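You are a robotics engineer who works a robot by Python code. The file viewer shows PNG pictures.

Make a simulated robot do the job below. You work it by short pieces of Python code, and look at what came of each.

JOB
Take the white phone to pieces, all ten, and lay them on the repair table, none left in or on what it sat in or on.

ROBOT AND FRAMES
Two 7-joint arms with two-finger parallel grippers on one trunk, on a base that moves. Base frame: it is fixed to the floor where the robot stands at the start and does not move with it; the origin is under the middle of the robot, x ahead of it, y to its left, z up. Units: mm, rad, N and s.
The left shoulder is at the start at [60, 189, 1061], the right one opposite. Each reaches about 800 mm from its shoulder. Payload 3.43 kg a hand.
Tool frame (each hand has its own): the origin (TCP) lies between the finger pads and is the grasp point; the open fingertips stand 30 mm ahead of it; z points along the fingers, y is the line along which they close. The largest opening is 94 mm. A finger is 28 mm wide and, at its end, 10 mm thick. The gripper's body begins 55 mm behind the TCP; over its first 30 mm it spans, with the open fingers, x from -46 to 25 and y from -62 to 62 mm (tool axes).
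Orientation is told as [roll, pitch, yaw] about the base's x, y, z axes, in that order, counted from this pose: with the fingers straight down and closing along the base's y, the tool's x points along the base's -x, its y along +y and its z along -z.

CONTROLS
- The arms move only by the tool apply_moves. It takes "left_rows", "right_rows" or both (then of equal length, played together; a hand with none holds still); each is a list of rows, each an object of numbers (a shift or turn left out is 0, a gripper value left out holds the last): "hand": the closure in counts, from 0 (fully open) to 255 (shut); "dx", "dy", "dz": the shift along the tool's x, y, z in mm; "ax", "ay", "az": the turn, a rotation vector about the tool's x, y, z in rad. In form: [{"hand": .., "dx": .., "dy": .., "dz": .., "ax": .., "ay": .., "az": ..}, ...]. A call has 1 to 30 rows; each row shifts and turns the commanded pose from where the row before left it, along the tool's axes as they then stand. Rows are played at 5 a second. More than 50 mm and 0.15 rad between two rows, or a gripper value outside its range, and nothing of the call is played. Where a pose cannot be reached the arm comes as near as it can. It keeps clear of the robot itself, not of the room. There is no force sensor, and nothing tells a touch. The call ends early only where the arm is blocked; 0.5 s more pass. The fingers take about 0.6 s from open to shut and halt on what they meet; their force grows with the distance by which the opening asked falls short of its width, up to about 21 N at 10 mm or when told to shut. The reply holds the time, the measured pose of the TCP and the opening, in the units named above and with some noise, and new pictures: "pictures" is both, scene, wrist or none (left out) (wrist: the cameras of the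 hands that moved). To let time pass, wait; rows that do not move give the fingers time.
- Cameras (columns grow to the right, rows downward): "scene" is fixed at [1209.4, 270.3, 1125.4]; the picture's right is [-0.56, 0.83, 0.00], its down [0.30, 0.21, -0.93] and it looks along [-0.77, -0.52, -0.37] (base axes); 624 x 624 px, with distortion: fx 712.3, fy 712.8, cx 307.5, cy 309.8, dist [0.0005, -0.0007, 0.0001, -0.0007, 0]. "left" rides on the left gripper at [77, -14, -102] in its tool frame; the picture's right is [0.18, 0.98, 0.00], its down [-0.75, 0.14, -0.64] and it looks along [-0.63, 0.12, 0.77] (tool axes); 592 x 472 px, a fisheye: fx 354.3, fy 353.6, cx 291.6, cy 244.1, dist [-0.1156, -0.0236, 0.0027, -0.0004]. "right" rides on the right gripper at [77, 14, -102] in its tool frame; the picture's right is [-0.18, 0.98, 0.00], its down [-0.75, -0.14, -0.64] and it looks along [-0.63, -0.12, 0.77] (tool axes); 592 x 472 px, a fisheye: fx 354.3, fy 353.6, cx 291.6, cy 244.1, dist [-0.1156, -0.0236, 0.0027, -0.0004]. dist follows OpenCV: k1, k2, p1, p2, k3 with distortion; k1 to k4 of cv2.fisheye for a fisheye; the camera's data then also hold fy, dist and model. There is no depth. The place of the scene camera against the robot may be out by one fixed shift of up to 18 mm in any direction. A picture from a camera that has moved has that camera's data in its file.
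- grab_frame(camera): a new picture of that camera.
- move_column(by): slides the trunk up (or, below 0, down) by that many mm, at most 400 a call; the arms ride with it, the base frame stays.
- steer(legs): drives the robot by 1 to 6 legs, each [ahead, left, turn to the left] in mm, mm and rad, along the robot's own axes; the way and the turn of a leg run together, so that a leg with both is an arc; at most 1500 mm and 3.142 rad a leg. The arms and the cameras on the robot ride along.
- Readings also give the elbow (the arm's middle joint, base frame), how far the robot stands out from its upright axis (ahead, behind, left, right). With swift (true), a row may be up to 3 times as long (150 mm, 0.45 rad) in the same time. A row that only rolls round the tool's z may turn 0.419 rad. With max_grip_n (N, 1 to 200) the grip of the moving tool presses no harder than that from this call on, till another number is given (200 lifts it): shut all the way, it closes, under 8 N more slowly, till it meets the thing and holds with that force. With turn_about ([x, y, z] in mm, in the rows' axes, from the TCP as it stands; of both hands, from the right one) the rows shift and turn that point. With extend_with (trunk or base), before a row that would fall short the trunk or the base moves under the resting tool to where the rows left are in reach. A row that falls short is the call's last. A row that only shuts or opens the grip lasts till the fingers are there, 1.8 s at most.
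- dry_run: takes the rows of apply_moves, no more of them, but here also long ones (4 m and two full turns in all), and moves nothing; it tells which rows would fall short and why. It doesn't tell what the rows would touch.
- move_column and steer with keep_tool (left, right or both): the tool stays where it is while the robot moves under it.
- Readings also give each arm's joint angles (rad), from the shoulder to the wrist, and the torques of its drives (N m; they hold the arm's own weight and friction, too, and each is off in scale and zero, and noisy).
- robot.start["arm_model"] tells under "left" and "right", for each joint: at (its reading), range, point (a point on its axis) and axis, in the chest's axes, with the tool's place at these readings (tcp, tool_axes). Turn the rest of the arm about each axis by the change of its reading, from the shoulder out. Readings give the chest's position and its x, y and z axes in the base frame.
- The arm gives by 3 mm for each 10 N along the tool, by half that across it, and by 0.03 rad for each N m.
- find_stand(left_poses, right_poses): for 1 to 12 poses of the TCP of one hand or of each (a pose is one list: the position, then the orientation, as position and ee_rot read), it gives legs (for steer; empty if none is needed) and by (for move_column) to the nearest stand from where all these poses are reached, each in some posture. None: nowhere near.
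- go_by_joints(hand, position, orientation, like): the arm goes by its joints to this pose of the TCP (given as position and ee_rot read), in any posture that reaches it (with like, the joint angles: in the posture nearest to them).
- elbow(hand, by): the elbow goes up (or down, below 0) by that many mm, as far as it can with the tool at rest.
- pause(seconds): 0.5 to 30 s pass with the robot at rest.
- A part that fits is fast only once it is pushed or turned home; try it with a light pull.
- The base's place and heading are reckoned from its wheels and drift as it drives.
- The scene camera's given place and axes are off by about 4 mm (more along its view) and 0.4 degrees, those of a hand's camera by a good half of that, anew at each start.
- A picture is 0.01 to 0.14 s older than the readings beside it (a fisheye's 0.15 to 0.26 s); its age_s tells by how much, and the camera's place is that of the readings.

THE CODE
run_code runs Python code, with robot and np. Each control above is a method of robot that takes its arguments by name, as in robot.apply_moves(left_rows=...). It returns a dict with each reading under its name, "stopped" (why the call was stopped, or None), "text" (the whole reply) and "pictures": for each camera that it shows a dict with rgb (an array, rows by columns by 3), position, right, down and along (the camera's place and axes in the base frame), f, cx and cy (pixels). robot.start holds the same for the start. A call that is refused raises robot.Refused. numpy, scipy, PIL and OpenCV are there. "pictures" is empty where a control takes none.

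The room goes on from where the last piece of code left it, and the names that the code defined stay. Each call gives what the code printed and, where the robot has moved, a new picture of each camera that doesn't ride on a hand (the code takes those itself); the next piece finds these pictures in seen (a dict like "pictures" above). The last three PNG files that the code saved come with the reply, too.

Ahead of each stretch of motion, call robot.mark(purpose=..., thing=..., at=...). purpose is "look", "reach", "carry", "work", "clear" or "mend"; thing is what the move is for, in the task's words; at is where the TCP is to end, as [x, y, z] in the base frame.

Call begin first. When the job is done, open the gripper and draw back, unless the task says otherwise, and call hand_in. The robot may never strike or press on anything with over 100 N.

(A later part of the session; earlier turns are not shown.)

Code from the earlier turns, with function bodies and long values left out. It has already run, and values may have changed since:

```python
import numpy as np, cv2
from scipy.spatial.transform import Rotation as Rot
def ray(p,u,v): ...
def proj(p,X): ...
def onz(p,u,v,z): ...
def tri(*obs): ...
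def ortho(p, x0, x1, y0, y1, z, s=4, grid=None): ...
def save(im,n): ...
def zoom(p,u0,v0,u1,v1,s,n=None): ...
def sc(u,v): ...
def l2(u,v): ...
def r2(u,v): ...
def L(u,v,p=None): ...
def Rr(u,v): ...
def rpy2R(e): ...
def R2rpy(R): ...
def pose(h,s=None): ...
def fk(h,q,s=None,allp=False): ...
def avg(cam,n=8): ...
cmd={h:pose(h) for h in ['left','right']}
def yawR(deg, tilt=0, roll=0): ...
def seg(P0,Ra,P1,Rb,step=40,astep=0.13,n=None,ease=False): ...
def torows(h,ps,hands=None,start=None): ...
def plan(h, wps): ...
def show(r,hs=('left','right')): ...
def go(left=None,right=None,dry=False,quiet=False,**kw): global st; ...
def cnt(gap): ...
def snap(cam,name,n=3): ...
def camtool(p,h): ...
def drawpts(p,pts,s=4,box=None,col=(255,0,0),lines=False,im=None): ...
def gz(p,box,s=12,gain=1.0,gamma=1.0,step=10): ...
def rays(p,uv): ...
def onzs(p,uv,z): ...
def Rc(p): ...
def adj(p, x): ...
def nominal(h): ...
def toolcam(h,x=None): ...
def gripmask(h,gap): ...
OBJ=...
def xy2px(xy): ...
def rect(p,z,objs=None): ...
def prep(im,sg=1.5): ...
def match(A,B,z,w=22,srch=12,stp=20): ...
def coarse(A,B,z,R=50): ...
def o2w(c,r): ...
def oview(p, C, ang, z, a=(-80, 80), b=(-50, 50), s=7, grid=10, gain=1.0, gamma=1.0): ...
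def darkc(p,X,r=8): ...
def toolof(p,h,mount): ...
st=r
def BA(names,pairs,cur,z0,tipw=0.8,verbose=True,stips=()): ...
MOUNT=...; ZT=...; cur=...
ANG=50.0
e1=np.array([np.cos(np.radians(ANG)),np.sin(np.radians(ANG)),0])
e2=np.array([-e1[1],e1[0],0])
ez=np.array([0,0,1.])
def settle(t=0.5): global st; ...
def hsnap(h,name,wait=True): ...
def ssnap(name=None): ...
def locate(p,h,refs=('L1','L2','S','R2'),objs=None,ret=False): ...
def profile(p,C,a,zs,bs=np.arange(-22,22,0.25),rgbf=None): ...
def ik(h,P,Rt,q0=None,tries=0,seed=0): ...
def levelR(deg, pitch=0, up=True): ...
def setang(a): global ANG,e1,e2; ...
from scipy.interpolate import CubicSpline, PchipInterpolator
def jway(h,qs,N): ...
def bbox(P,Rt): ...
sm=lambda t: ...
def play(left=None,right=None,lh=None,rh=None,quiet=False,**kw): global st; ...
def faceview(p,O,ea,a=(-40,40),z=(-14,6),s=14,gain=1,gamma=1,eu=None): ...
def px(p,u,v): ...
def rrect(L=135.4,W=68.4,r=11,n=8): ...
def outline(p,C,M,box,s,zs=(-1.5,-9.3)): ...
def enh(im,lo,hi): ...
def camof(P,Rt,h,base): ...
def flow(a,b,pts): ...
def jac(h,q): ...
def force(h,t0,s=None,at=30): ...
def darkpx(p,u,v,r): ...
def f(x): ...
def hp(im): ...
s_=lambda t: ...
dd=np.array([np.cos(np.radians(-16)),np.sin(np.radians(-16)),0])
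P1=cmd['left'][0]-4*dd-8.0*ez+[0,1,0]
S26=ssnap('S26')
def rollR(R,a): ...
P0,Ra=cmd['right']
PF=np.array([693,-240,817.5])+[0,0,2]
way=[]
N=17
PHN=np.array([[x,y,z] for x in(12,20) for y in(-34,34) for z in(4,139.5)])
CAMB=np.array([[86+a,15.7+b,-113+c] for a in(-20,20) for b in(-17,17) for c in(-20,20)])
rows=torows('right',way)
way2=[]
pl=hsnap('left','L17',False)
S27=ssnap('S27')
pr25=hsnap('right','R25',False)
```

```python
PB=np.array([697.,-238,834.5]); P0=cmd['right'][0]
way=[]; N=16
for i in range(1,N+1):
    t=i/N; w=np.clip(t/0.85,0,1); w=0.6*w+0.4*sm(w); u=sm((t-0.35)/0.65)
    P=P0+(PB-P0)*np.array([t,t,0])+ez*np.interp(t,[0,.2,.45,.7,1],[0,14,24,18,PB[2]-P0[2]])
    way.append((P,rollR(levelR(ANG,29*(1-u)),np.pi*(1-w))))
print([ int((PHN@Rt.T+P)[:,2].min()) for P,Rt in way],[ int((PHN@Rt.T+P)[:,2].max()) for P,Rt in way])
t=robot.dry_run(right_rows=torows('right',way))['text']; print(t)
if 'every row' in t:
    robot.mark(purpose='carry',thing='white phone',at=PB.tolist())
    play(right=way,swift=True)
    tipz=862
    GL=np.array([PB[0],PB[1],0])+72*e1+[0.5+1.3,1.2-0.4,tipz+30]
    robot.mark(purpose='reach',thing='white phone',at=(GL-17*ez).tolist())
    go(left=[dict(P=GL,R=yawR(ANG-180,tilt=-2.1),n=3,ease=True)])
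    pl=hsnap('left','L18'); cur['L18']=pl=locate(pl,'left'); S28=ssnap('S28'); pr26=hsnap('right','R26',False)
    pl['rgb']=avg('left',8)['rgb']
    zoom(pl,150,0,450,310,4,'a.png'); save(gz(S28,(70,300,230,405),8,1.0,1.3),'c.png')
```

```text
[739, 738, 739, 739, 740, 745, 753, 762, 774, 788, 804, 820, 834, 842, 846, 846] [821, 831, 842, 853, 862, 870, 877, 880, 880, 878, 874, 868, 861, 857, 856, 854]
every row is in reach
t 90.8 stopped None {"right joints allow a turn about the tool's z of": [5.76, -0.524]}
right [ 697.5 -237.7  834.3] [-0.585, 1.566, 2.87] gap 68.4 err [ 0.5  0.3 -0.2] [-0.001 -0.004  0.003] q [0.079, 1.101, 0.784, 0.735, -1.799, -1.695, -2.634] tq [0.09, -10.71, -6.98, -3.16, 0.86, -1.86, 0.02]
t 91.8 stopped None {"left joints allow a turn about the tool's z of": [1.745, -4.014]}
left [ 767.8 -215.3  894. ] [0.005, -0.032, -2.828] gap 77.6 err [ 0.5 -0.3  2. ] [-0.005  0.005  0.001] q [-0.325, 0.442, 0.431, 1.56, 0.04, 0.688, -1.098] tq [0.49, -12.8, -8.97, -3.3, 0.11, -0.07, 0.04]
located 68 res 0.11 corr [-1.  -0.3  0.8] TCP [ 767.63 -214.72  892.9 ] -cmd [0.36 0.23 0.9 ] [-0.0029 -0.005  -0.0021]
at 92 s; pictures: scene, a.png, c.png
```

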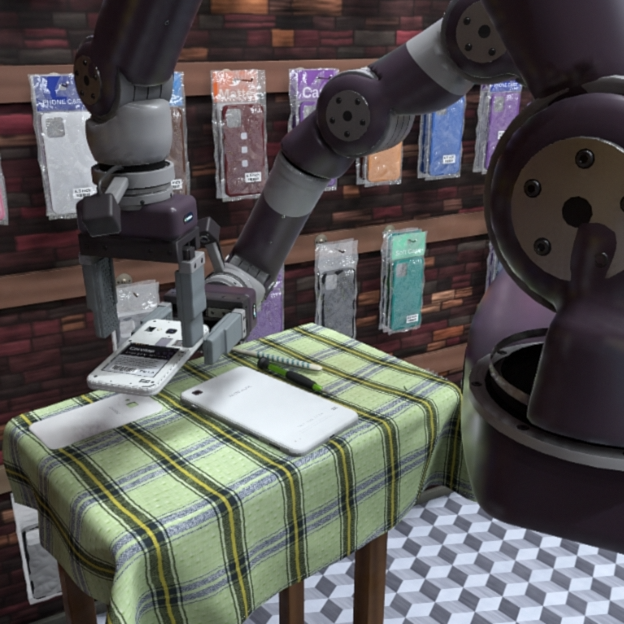

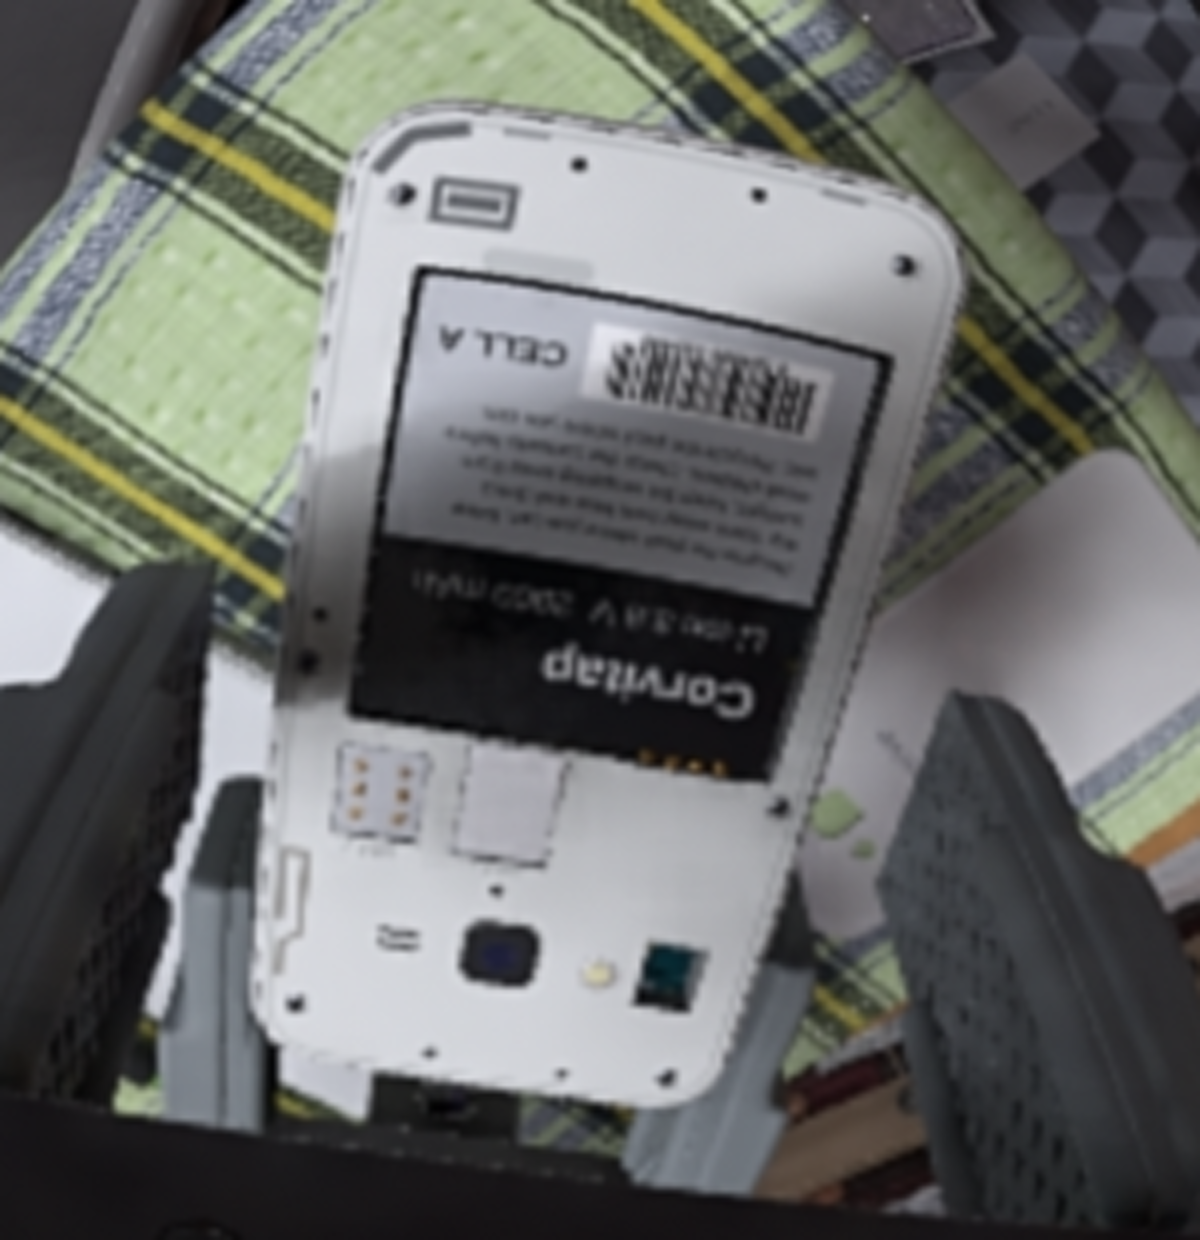

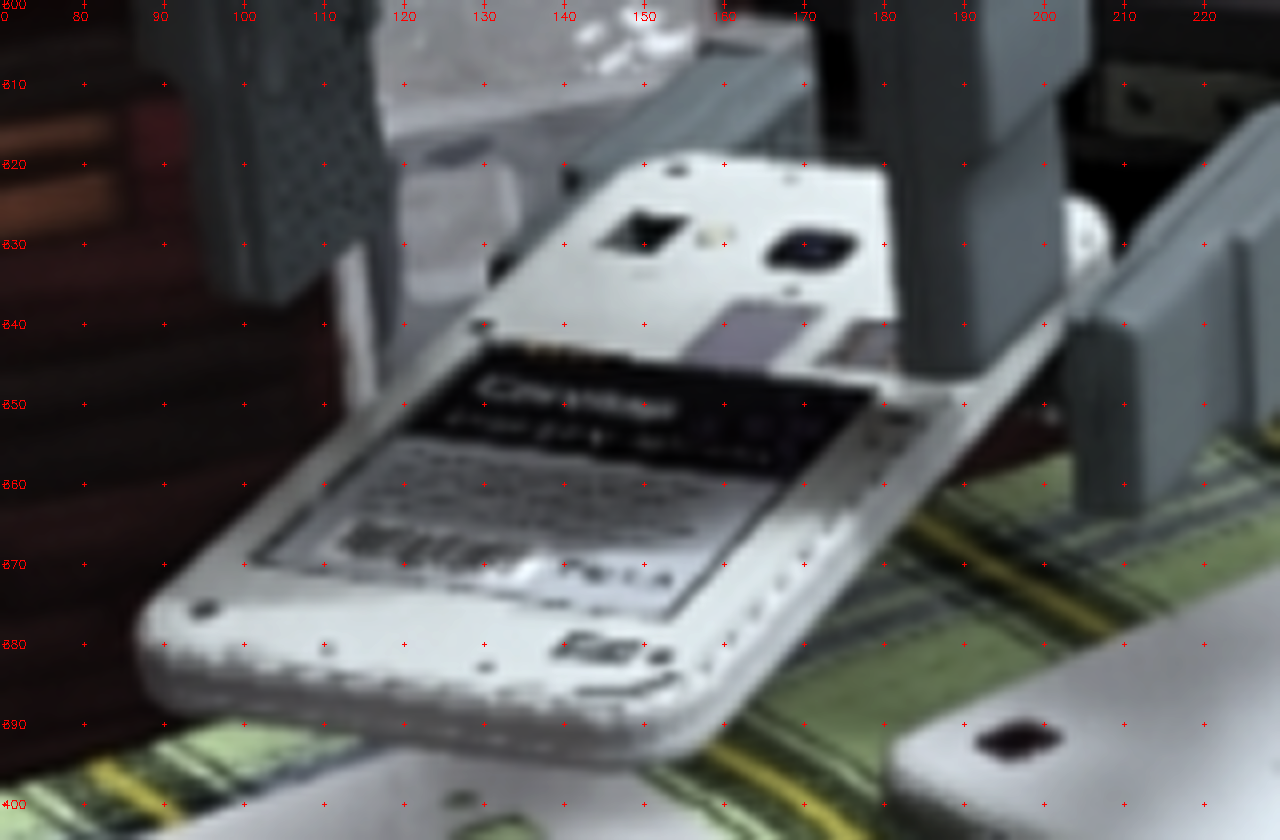

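```python
def blob(p,u,v,r=4,frac=0.8):
    u0,v0=int(round(u)),int(round(v))
    for it in range(2):
        g=p['rgb'][v0-r:v0+r+1,u0-r:u0+r+1].astype(float).mean(2); vv,uu=np.mgrid[v0-r:v0+r+1,u0-r:u0+r+1]
        k=np.hypot(uu-u,vv-v)<=r+0.3
        bg=np.percentile(g[k],75); w=np.clip(bg*0.93-g,0,None)*k
        if w.sum()==0: return u,v
        u,v=(w*uu).sum()/w.sum(),(w*vv).sum()/w.sum(); u0,v0=int(round(u)),int(round(v))
    return round(u,2),round(v,2)
def Z4(x,y): return 150+(x+.5)/4-.5,(y+.5)/4-.5
def Z8(x,y): return 70+(x+.5)/8-.5,300+(y+.5)/8-.5
feats={'s1':(Z4(402,194),Z8(660,656)),'s2':(Z4(905,266),Z8(205,609)),'s3':(Z4(307,662),Z8(905,415)),'s4':(Z4(778,808),Z8(482,326)),'s5':(Z4(295,1003),Z8(1088,241)),'s6':(Z4(667,1077),Z8(678,171)),
 'h1':(Z4(579,164),Z8(485,666)),'h2':(Z4(759,195),Z8(329,650)),'h3':(Z4(497,891),Z8(792,291)),'h5':(Z4(561,1074),Z8(792,179))}
W={}
for k,(a,b) in feats.items():
    a=blob(pl,*a,4 if k[0]=='s' else 3); b=blob(S28,*b,3 if k[0]=='s' else 2); W[k],res=tri((pl,*a),(S28,*b)); print(k,a,b,W[k],res)
Xl,res=tri((pl,*darkpx(pl,275,238,13)),(S28,*darkpx(S28,171,330,7))); print('lens',Xl,res)
Pn=np.array([W[k] for k in W if k!='s3']); c=Pn.mean(0); n_=np.linalg.svd(Pn-c)[2][2]; n_*=np.sign(n_[2]); print(n_,np.degrees(np.arcsin(n_@e1)),np.degrees(np.arcsin(n_@e2)),{k:round((W[k]-c)@n_,2) for k in W},(Xl-c)@n_)
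def pview(p,C,ea,eb,a=(-75,75),b=(-42,42),s=9,gain=1,gamma=1,grid=10):
    A,B=np.meshgrid(np.arange(a[0],a[1],1/s),np.arange(b[1],b[0],-1/s))
    uv=proj(p,C+A[...,None]*ea+B[...,None]*eb).astype(np.float32)
    im=cv2.remap(p['rgb'],uv[...,0],uv[...,1],cv2.INTER_CUBIC); im=(np.clip(im/255.*gain,0,1)**gamma*255).astype(np.uint8)
    if grid:
        for x in range(int(np.ceil(a[0]/grid))*grid,int(a[1]),grid):
            c=int(round((x-a[0])*s)); cv2.putText(im,str(x),(c-10,12),0,0.35,(255,0,0),1)
            for y in range(int(np.ceil(b[0]/grid))*grid,int(b[1]),grid): cv2.drawMarker(im,(c,int(round((b[1]-y)*s))),(255,0,0),cv2.MARKER_CROSS,5,1)
        for y in range(int(np.ceil(b[0]/grid))*grid,int(b[1]),grid): cv2.putText(im,str(y),(2,int((b[1]-y)*s)+4),0,0.35,(255,0,0),1)
    return im
ea=e1-n_*(e1@n_); ea/=np.linalg.norm(ea); eb=np.cross(n_,ea)
Cn=Xl-n_*((Xl-c)@n_)+43*ea-0.7*eb
save(pview(pl,Cn,ea,eb),'a.png')
```

```text
s1 (np.float64(250.82), np.float64(48.29)) (np.float64(152.04), np.float64(382.83)) [ 809.3 -172.4  843.6] [0.1 0.1]
s2 (np.float64(376.21), np.float64(66.22)) (np.float64(95.03), np.float64(375.01)) [ 829.  -222.3  846.3] [0.1 0.1]
s3 (np.float64(226.37), np.float64(165.07)) (np.float64(181.31), np.float64(352.54)) [ 753.  -187.9  847.7] [0.4 0.4]
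s4 (np.float64(344.77), np.float64(201.7)) (np.float64(130.2), np.float64(342.55)) [ 760.1 -249.3  846. ] [0.2 0.2]
s5 (np.float64(223.5), np.float64(250.67)) (np.float64(208.25), np.float64(330.05)) [ 693.8 -207.2  844. ] [2.2 2.2]
s6 (np.float64(316.39), np.float64(269.2)) (np.float64(153.58), np.float64(318.29)) [ 720.  -255.7  856.8] [0.4 0.4]
h1 (np.float64(294.33), np.float64(40.67)) (np.float64(130.24), np.float64(383.0)) [ 821.  -186.9  844.5] [0.1 0.1]
h2 (np.float64(339.25), np.float64(48.35)) (np.float64(110.27), np.float64(381.7)) [ 827.3 -205.1  843.5] [0. 0.]
h3 (np.float64(273.66), np.float64(222.24)) (np.float64(168.59), np.float64(338.48)) [ 731.6 -223.9  846.2] [0.5 0.5]
h5 (np.float64(289.96), np.float64(268.04)) (np.float64(168.63), np.float64(319.22)) [ 712.1 -242.9  855.5] [0.9 0.9]
lens [ 725.  -227.4  851. ] [0.2 0.2]
[0.01672113 0.11561342 0.99315353] 2.9594540714586333 6.014939755490545 {'s1': np.float64(2.27), 's2': np.float64(-0.49), 's3': np.float64(3.61), 's4': np.float64(-5.06), 's5': np.float64(-3.28), 's6': np.float64(4.26), 'h1': np.float64(1.69), 'h2': np.float64(-1.31), 'h3': np.float64(-2.4), 'h5': np.float64(4.32)} 1.8536695721405685
at 92 s; pictures: a.png
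```

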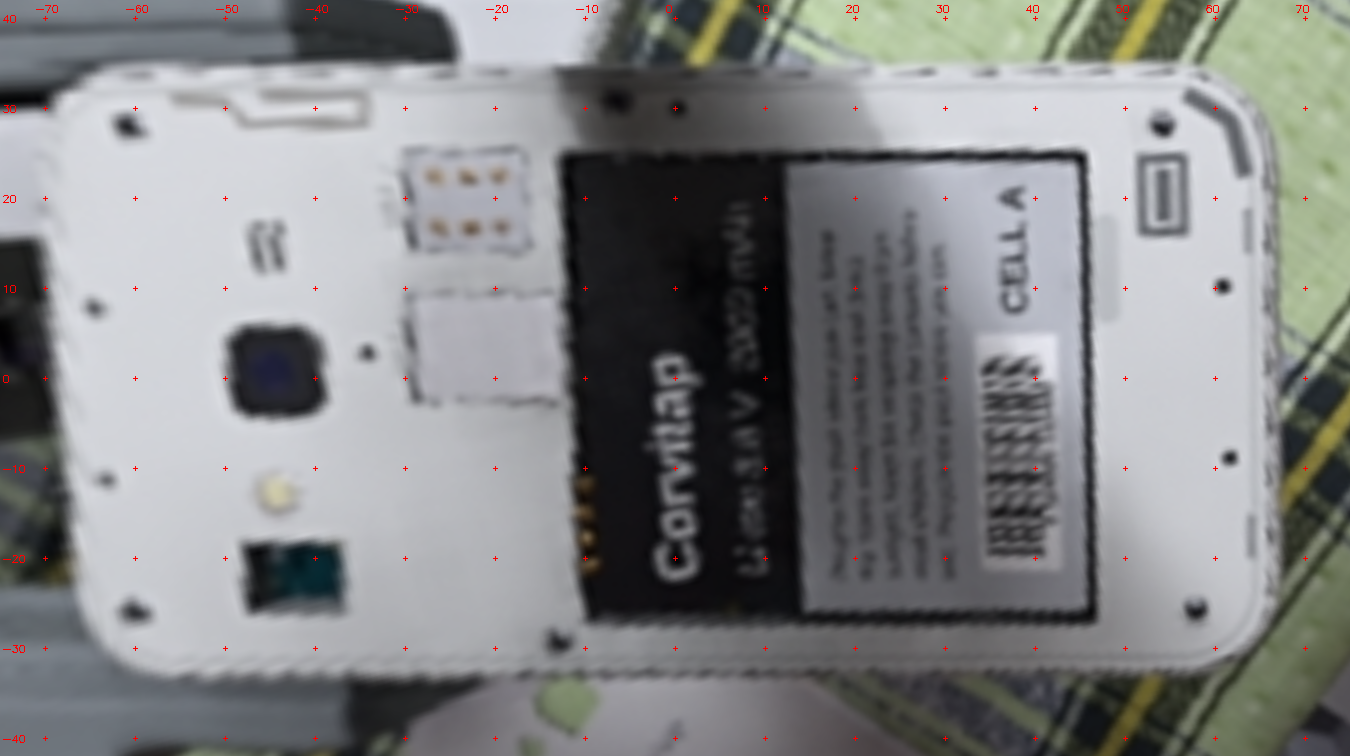

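```python
W={}
for k,(a,b) in feats.items():
    a=blob(pl,*a,4 if k[0]=='s' else 3); W[k],res=tri((pl,*a),(S28,*b)); print(k,W[k],res)
Pn=np.array([W[k] for k in W]); c=Pn.mean(0); n_=np.linalg.svd(Pn-c)[2][2]; n_*=np.sign(n_[2]); print(n_,np.degrees(np.arcsin(n_@e1)),np.degrees(np.arcsin(n_@e2)),{k:float(round((W[k]-c)@n_,2)) for k in W},(Xl-c)@n_)
ea=e1-n_*(e1@n_); ea/=np.linalg.norm(ea); eb=np.cross(n_,ea)
Cn=Xl-n_*((Xl-c)@n_)+43*ea-0.7*eb
save(pview(pl,Cn,ea,eb),'a.png')
PLt,RLt=toolof(pl,'left',MOUNT['left']); Mp=np.array([ea,eb,n_]).T
print(Cn,'left tips',Mp.T@(PLt+30*RLt[:,2]-Cn),(Mp.T@RLt).round(3))
print({k:(Mp.T@(W[k]-Cn)).round(1).tolist() for k in W})
```

```text
s1 [ 809.4 -172.3  844.9] [0.3 0.3]
s2 [ 828.9 -222.5  845.5] [0.2 0.2]
s3 [ 752.6 -187.4  848.4] [0.4 0.4]
s4 [ 761.9 -247.6  849.5] [0.2 0.2]
s5 [ 697.  -207.   846.2] [1.3 1.3]
s6 [ 716.1 -258.5  852.1] [0.2 0.2]
h1 [ 821.  -186.9  844.7] [0. 0.]
h2 [ 827.3 -204.8  844.5] [0.2 0.2]
h3 [ 733.5 -222.6  849.7] [0. 0.]
h5 [ 709.3 -245.   851.5] [0.2 0.2]
[0.02720679 0.05386462 0.99817754] 2.4369671080758915 2.4542094831966352 {'s1': 0.72, 's2': -0.86, 's3': 1.85, 's4': -0.04, 's5': -2.91, 's6': 0.72, 'h1': 0.05, 'h2': -0.94, 'h3': 0.74, 'h5': 0.67} 1.5435260021920865
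[ 766.05677893 -214.94708396  847.662597  ] left tips [-0.06237954 -1.049044   15.23347602] [[ 1.    -0.     0.01 ]
 [-0.001 -0.999  0.039]
 [ 0.01  -0.039 -0.999]]
{'s1': [54.4, 27.3, 0.7], 's2': [57.5, -26.5, -0.9], 's3': [-4.4, 30.3, 1.9], 's4': [-14.1, -29.8, -0.0], 's5': [-63.2, 28.9, -2.9], 's6': [-61.1, -26.2, 0.7], 'h1': [61.0, 9.8, 0.0], 'h2': [61.5, -9.1, -0.9], 'h3': [-33.4, 2.7, 0.7], 'h5': [-63.4, -11.2, 0.7]}
at 92 s; pictures: a.png
```

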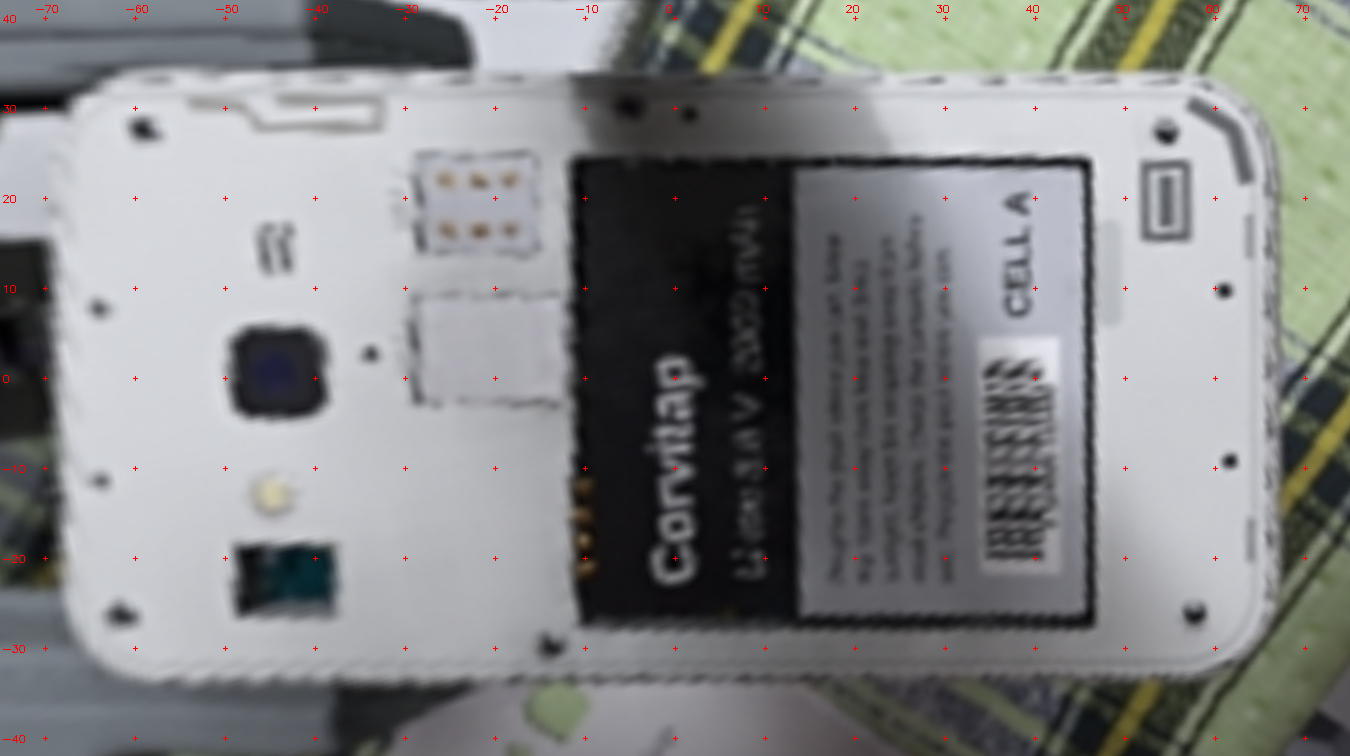

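```python
Pn=np.array([W[k] for k in W if k!='s5']); c=Pn.mean(0); n_=np.linalg.svd(Pn-c)[2][2]; n_*=np.sign(n_[2]); print(np.degrees(np.arcsin(n_@e1)),np.degrees(np.arcsin(n_@e2)),{k:float(round((W[k]-c)@n_,2)) for k in W},(Xl-c)@n_)
n_=n_-e2*(n_@e2); n_/=np.linalg.norm(n_); pit=np.arcsin(n_@e1)
ea=e1-n_*(e1@n_); ea/=np.linalg.norm(ea); eb=np.cross(n_,ea); Mp=np.array([ea,eb,n_]).T
Cn=Xl-n_*((Xl-c)@n_)+43*ea-0.7*eb
PM={}
for k,(a,b) in feats.items():
    a=blob(pl,*a,4 if k[0]=='s' else 3); d=ray(pl,*a); X_=pl['position']+d*((Cn-pl['position'])@n_)/(d@n_); PM[k]=(Mp.T@(X_-Cn))[:2]
print({k:v.round(1).tolist() for k,v in PM.items()},Cn)
save(pview(pl,Cn,ea,eb),'a.png')
offL=PLt-cmd['left'][0]
Rl=yawR(ANG-180,tilt=-np.degrees(pit)); GL=Cn-5.0*n_-30*Rl[:,2]-offL*0.7
print(GL,cmd['left'][0])
robot.mark(purpose='reach',thing='white phone',at=GL.tolist())
go(left=[dict(P=GL,R=Rl,n=3,ease=True),dict(hand=255,n=1)],max_grip_n=15)
```

```text
3.1691802908430473 0.655808770703084 {'s1': 0.04, 's2': 0.19, 's3': 0.33, 's4': 0.2, 's5': -5.14, 's6': 0.24, 'h1': 0.0, 'h2': -0.39, 'h3': -0.3, 'h5': -0.31} 0.45032450046544353
{'s1': [54.7, 26.7], 's2': [57.5, -27.0], 's3': [-3.9, 29.8], 's4': [-14.2, -30.2], 's5': [-56.8, 27.3], 's6': [-61.4, -26.4], 'h1': [61.1, 9.5], 'h2': [61.6, -9.6], 'h3': [-33.0, 2.7], 'h5': [-63.1, -11.3]} [ 766.02820272 -214.80515239  848.2240843 ]
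[ 767.09303676 -214.54134825  872.55619772] [ 767.27606917 -214.95077641  892.        ]
t 94.4 stopped None {"left joints allow a turn about the tool's z of": [1.745, -4.014]}
left [ 767.  -215.3  874.4] [-0.001, -0.058, -2.828] gap 68.9 err [-0.1 -0.8  1.8] [ 0.001 -0.003  0.001] q [-0.318, 0.471, 0.454, 1.555, 0.084, 0.634, -1.14] tq [-0.62, -12.06, -9.21, -3.22, 0.08, 0.31, 0.1]
at 94 s; pictures: scene, a.png
```

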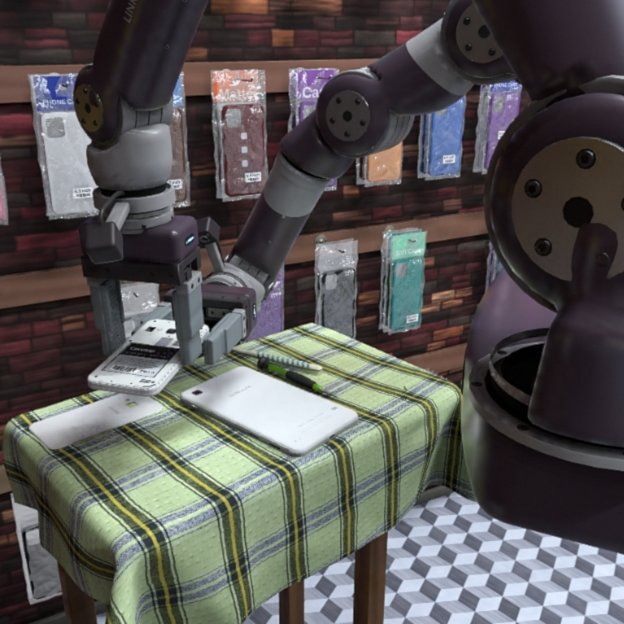

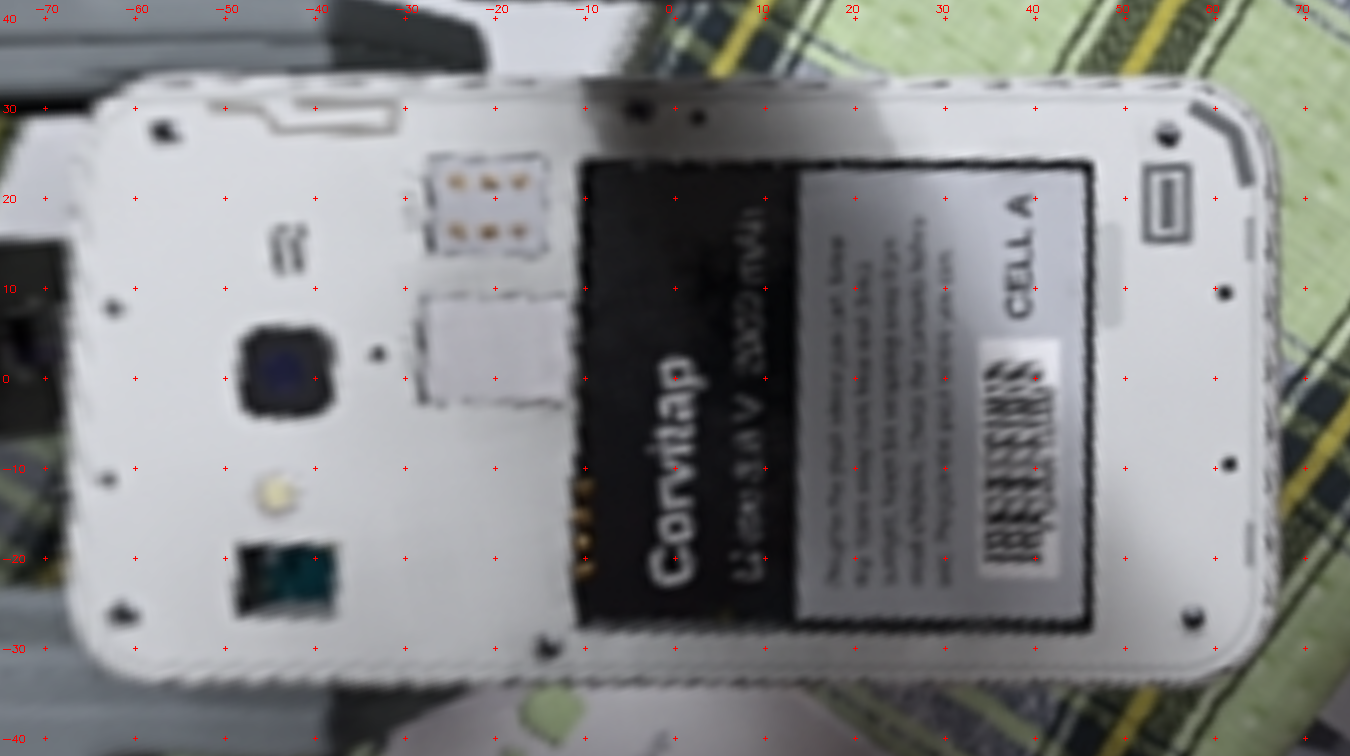

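```python
DC=np.array([545.,-190,736]); 
ims=[oview(cur[n],DC,80,ZT+6.5,a=(-85,95),b=(-32,38),s=7,gamma=0.8) for n in('L1','S')]
save(np.vstack(ims),'a.png')
ims=[oview(cur[n],DC,80,ZT+6.5,a=(-85,95),b=(-32,38),s=7,gamma=0.8) for n in('R2','L12')]
save(np.vstack(ims),'b.png')
```

```text
at 94 s; pictures: a.png, b.png
```

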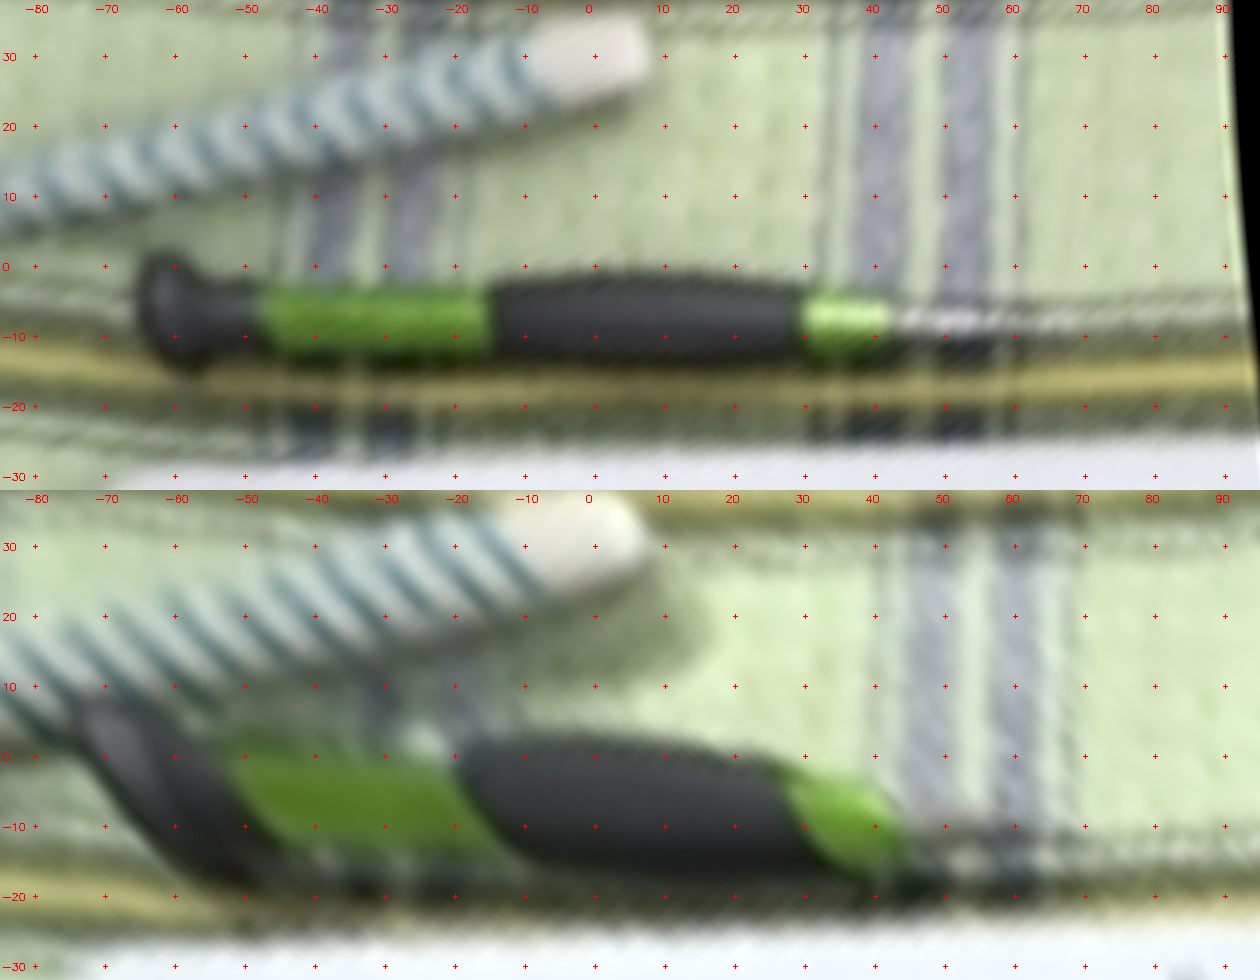

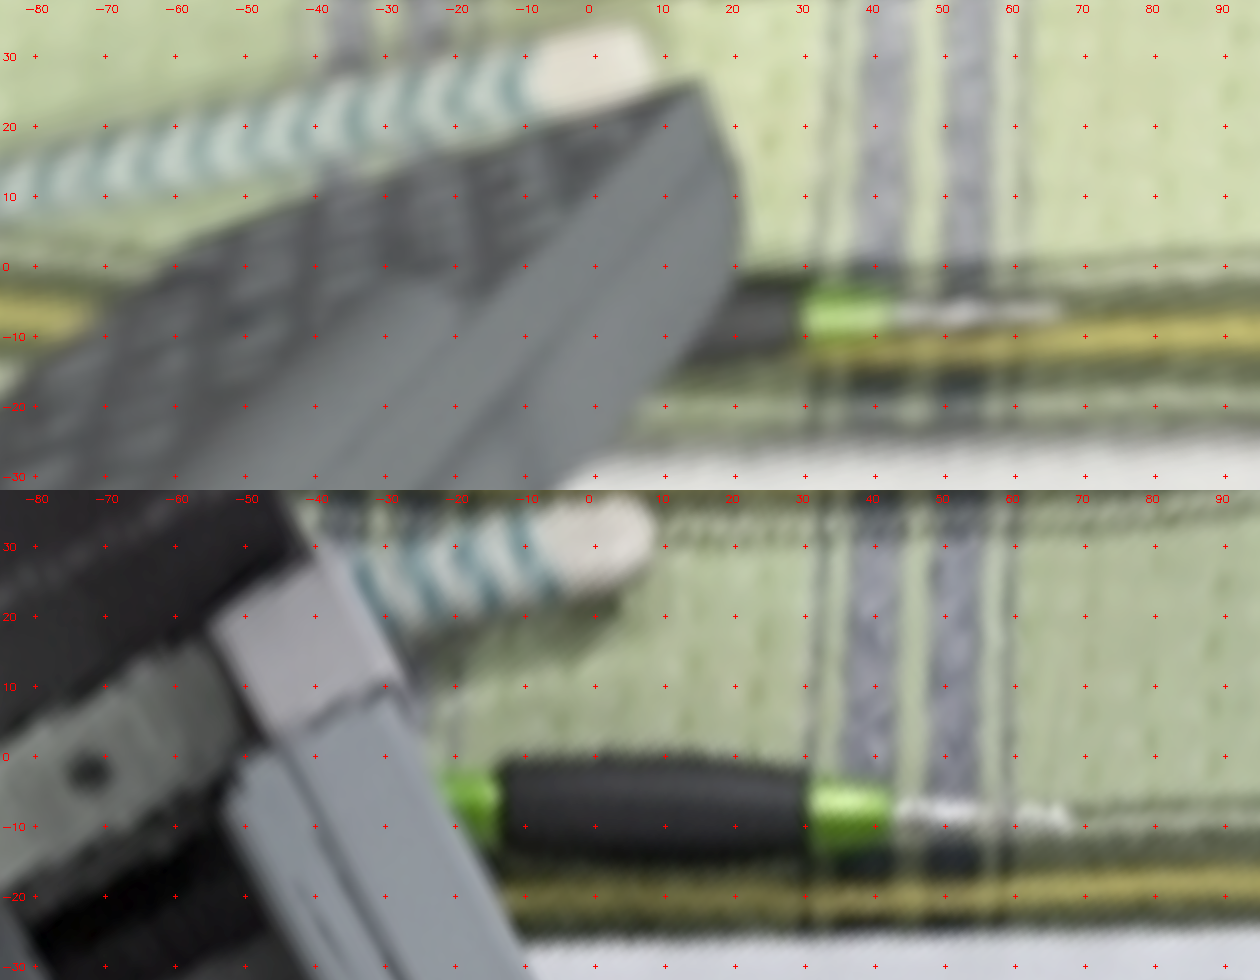

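```python
d80=np.array([np.cos(np.radians(79.6)),np.sin(np.radians(79.6)),0]); n80=np.array([-d80[1],d80[0],0])
DG=np.array([558.6,-154.3,0]); RD=yawR(-100.4)
PD=DG+[0,0,812]
e,q1=ik('right',PD,RD,[0.2,0.5,0.5,1.9,0,0.3,0]); print(e,q1.round(2))
q0=np.array(st['right_joint angles']); P0,Ra=cmd['right']; P1=P0-42*e1
N=22; ts=np.arange(1,N+1)/N
qw=jway('right',[q0,(q0+q1)/2,q1],N)
Pc=PchipInterpolator([0,.3,.65,1],np.array([P1,[625,-240,850],[578,-190,850],PD]),axis=0)
way=[(P0,Ra),(P0,Ra),(P0-18*e1,Ra),(P1,Ra)]+[(Pc(t),fk('right',q)[1]) for t,q in zip(ts,qw)]; way[-1]=(PD,RD)
rh=[cnt(78)]*4+list(np.linspace(cnt(78),cnt(30),N))
q=q0
for P,Rt in way[3::2]:
    e,q=ik('right',P,Rt,q); print(P.round(),*bbox(P,Rt),round(e,1),q.round(2))
PHC=np.array([770.,-197,0]); PL0,RL0=cmd['left']; RL1=yawR(ANG-180); rv=Rot.from_matrix(RL0.T@RL1).as_rotvec()
PL1=PHC+[0.3,0,ZT+4.2+30-0.9]
lway=[]
for i in range(len(way)):
    t=np.clip((i-4)/14,0,1); lway.append((PL0+(PL1-PL0)*np.array([sm(t/.7),sm(t/.7),sm(t)]),RL0@Rot.from_rotvec(rv*sm(t/.5)).as_matrix()))
rows=torows('right',way); print(max(np.linalg.norm([r_['ax'],r_['ay'],r_['az']]) for r_ in rows))
print(robot.dry_run(right_rows=rows,left_rows=torows('left',lway))['text'])
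```

```text
3.145096010480096e-05 [-0.13  0.43  0.52  1.96  0.    0.23  0.44]
[ 657. -251.  834.] [ 514. -350.  788.] [ 703. -187.  934.] 0.0 [ 0.17  1.16  0.73  0.68 -1.87 -1.76 -2.6 ]
[ 648. -250.  841.] [ 507. -335.  786.] [ 687. -187.  941.] 0.0 [ 0.21  0.98  0.83  0.88 -1.8  -1.62 -2.47]
[ 638. -246.  847.] [ 499. -311.  784.] [ 675. -165.  940.] 0.0 [ 0.24  0.8   0.91  1.1  -1.69 -1.47 -2.31]
[ 628. -242.  850.] [ 485. -301.  787.] [ 675. -139.  939.] 0.0 [ 0.26  0.64  0.96  1.33 -1.51 -1.33 -2.11]
[ 617. -234.  850.] [ 471. -285.  785.] [ 672. -127.  957.] 0.0 [ 0.25  0.5   0.98  1.56 -1.28 -1.2  -1.88]
[ 603. -221.  850.] [ 467. -262.  785.] [ 655. -100.  967.] 0.0 [ 0.21  0.36  0.97  1.79 -1.01 -1.07 -1.61]
[ 590. -206.  850.] [ 450. -266.  785.] [627. -67. 987.] 0.0 [ 0.12  0.26  0.92  1.98 -0.72 -0.93 -1.27]
[ 579. -192.  850.] [ 455. -256.  792.] [614. -66. 998.] 0.0 [ 0.01  0.19  0.83  2.1  -0.45 -0.71 -0.89]
[ 572. -181.  847.] [ 481. -245.  800.] [633. -62. 996.] 0.0 [-0.09  0.19  0.72  2.13 -0.24 -0.44 -0.52]
[ 566. -171.  839.] [ 488. -222.  801.] [637. -51. 982.] 0.0 [-0.13  0.23  0.64  2.09 -0.04 -0.17 -0.23]
[ 561. -162.  826.] [ 493. -208.  794.] [628. -47. 962.] 0.0 [-0.14  0.29  0.63  2.   -0.23  0.07  0.35]
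[ 559. -154.  812.] [ 489. -211.  782.] [624. -58. 942.] 0.0 [-0.13  0.39  0.59  1.92  0.    0.25  0.44]
0.26221428039177846
every row is in reach
at 94 s; pictures: scene
```

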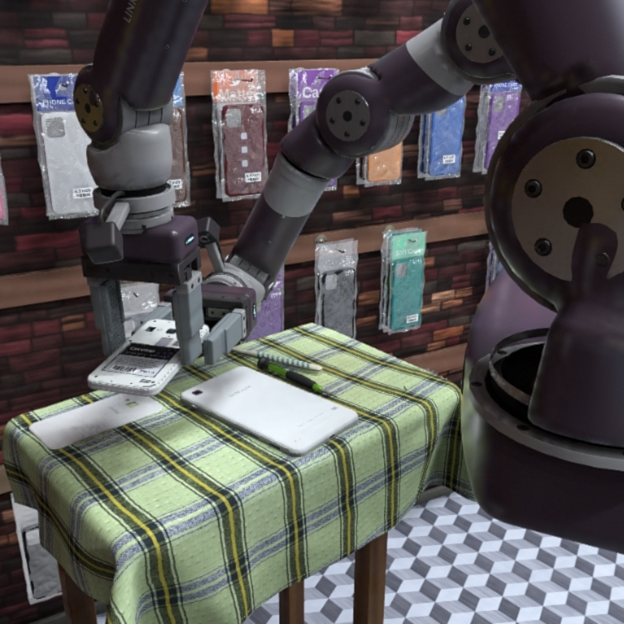

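```python
robot.mark(purpose='reach',thing='screwdriver',at=PD.tolist())
play(left=lway,right=way,rh=rh,swift=True)
settle(); print(st['left_finger_gap'],st['left_joint torques'])
pl=hsnap('left','L19',False); pr27=hsnap('right','R27',False); S29=ssnap('S29')
OBJ['phone2']=np.array([PHC[:2]+a*e1[:2]+b*e2[:2] for a,b in((-72,-39),(-72,39),(72,39),(72,-39))])
cur['L19']=pl=locate(pl,'left'); cur['R27']=pr27=locate(pr27,'right')
zoom(pr27,0,0,592,472,2,'a.png'); save(gz(S29,(60,350,280,480),6,1.0,1.0),'c.png')
save(oview(pr27,DC,80,ZT+6,a=(-85,95),b=(-32,38),s=7,gamma=0.8),'b.png')
```

```text
t 102.1 stopped None {'right hand out of reach, approached as far as the arm can': 'row 26 (row 26: joint 5 at its end (1 is at the shoulder); short by 8.0 mm and 0.175 rad)', "left joints allow a turn about the tool's z of": [1.92, -4.014], "right joints allow a turn about the tool's z of": [5.411, -0.524]}
left [ 768.7 -196.4  762.3] [0.001, -0.003, -2.828] gap 68.9 err [-1.6  0.6 -0.7] [-0.001 -0.003  0.001] q [-0.34, 0.686, 0.553, 1.492, 0.007, 0.407, -1.052] tq [0.11, -12.39, -7.64, -1.9, 0.03, 0.06, 0.05]
right [ 561.9 -158.   819.5] [0.005, -0.077, -1.596] gap 30.0 err [ 3.3 -3.7  7.5] [-0.011 -0.076 -0.156] q [-0.145, 0.759, -0.145, 2.395, 2.822, -0.059, -2.52] tq [-0.03, -7.34, -5.13, -1.74, 0.07, 0.02, 0.03]
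68.9 [0.13, -12.3, -8.03, -1.89, -0.01, 0.09, 0.09]
no match
located 332 res 0.1 corr [-0.3 -1.3 -0.3] TCP [ 560.94 -157.73  818.36] -cmd [ 2.34 -3.43  6.36] [-0.0794  0.0004  0.1575]
at 103 s; pictures: scene, a.png, c.png, b.png
```

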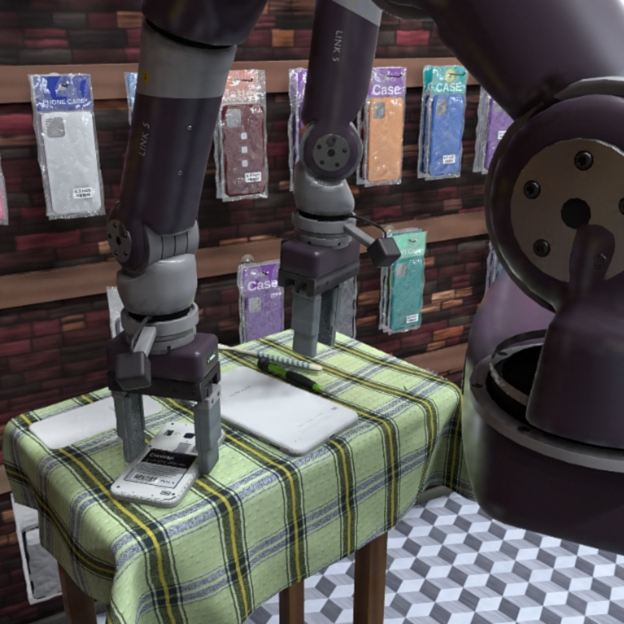

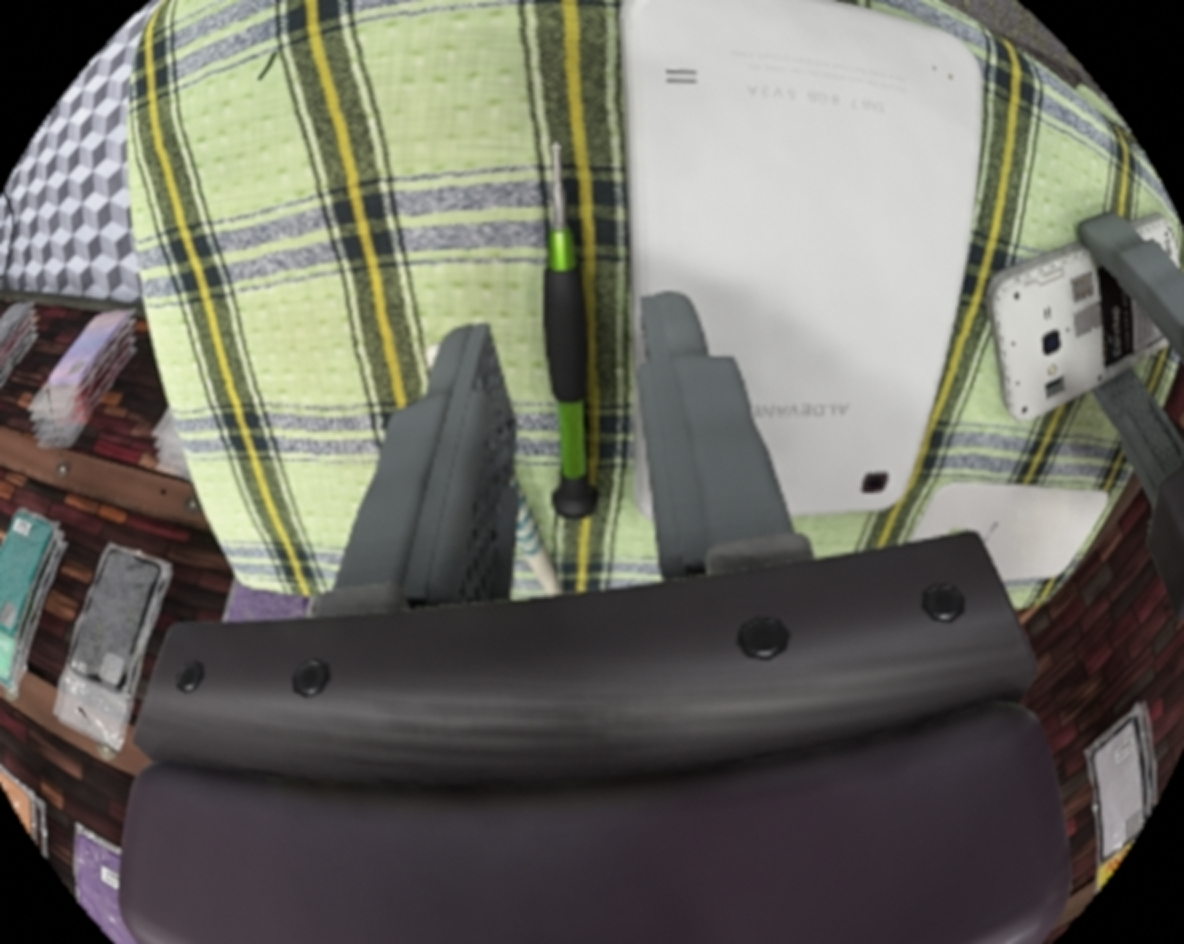

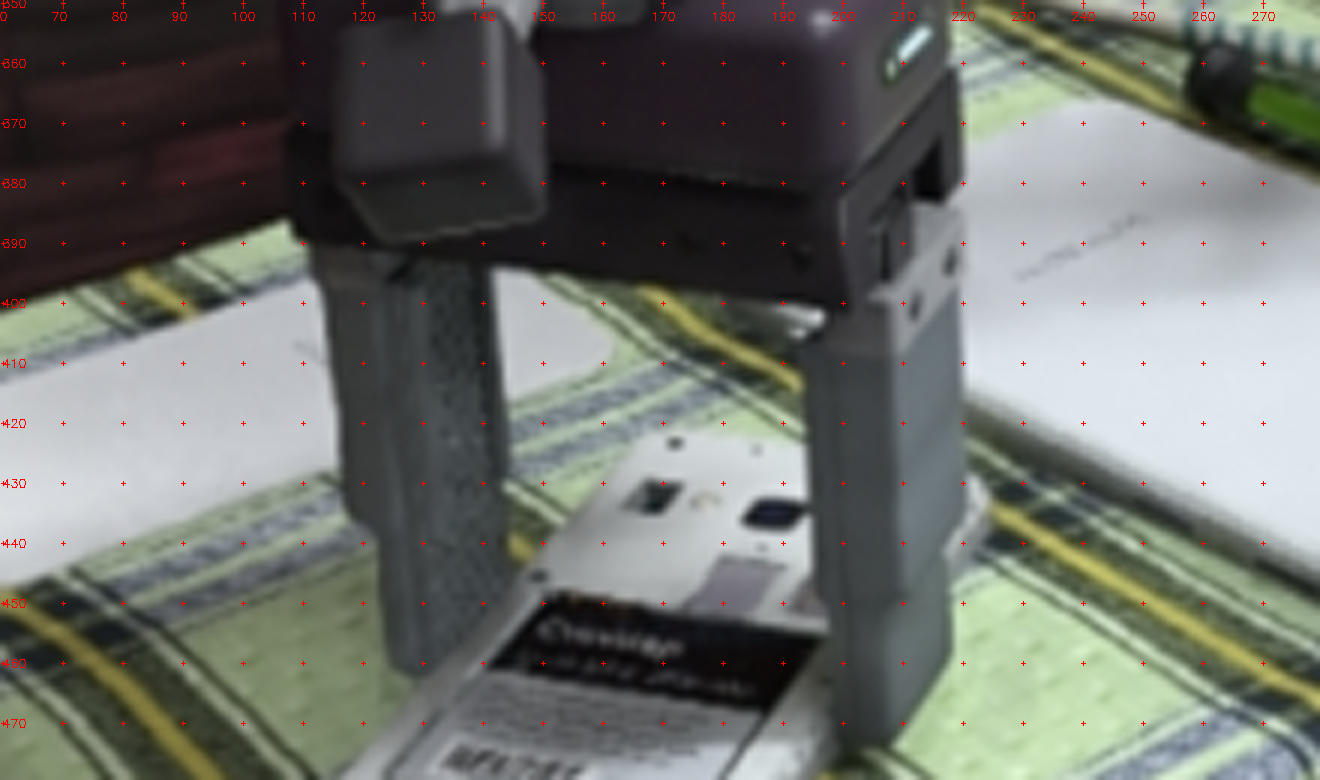

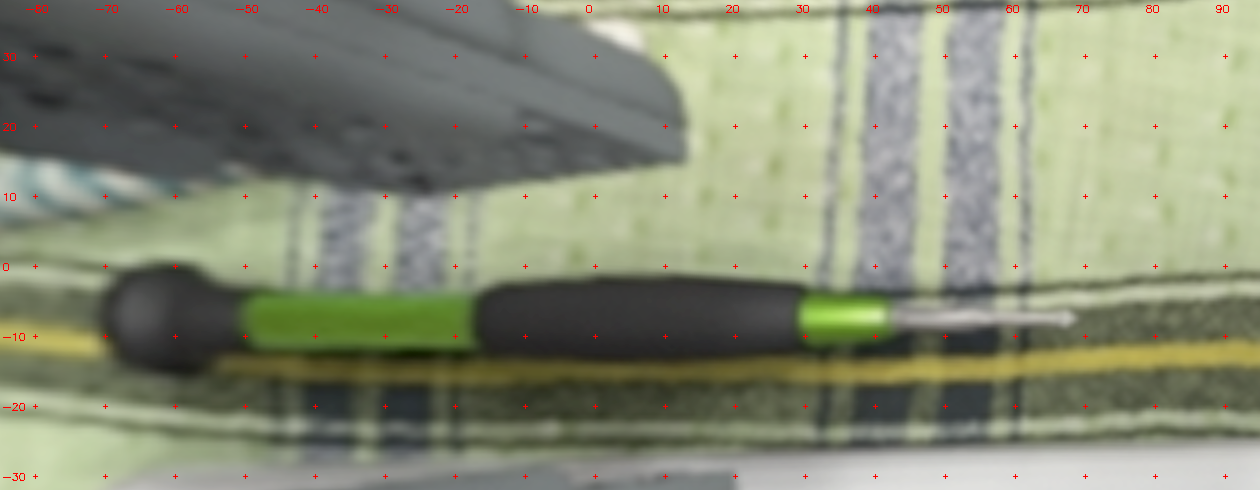

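```python
e,q1=ik('right',PD,RD,[-0.13,0.2,0.9,1.65,0,0.4,0.44]); print(e,q1.round(2))
q0=np.array(st['right_joint angles'])
print([fk('right',q0+(q1-q0)*t)[0].round().tolist() for t in np.linspace(0,1,7)])
PW=np.array([755,-165,905.])
robot.mark(purpose='clear',thing='white phone',at=PW.tolist())
P0=cmd['left'][0]
go(left=[dict(hand=cnt(80),n=1),dict(n=1),dict(P=P0+25*ez,n=2),dict(P=PW,R=yawR(-72),hand=cnt(50),n=12,astep=0.15)])
```

```text
1.6257577549811094e-06 [-0.13  0.18  0.93  1.68  0.    0.35  0.44]
[[561.0, -158.0, 820.0], [572.0, -182.0, 825.0], [589.0, -193.0, 829.0], [602.0, -190.0, 830.0], [603.0, -177.0, 826.0], [588.0, -162.0, 819.0], [559.0, -154.0, 812.0]]
t 106.5 stopped None {"left joints allow a turn about the tool's z of": [3.491, -2.443]}
left [ 757.  -163.   904.9] [-0.006, 0.001, -1.253] gap 50.1 err [ 2.   2.  -0.1] [ 0.006  0.001 -0.004] q [-0.393, 0.293, 0.469, 1.731, 0.007, 0.646, 0.572] tq [0.08, -10.51, -9.15, -3.41, 0.02, 0.05, 0.09]
at 107 s; pictures: scene
```

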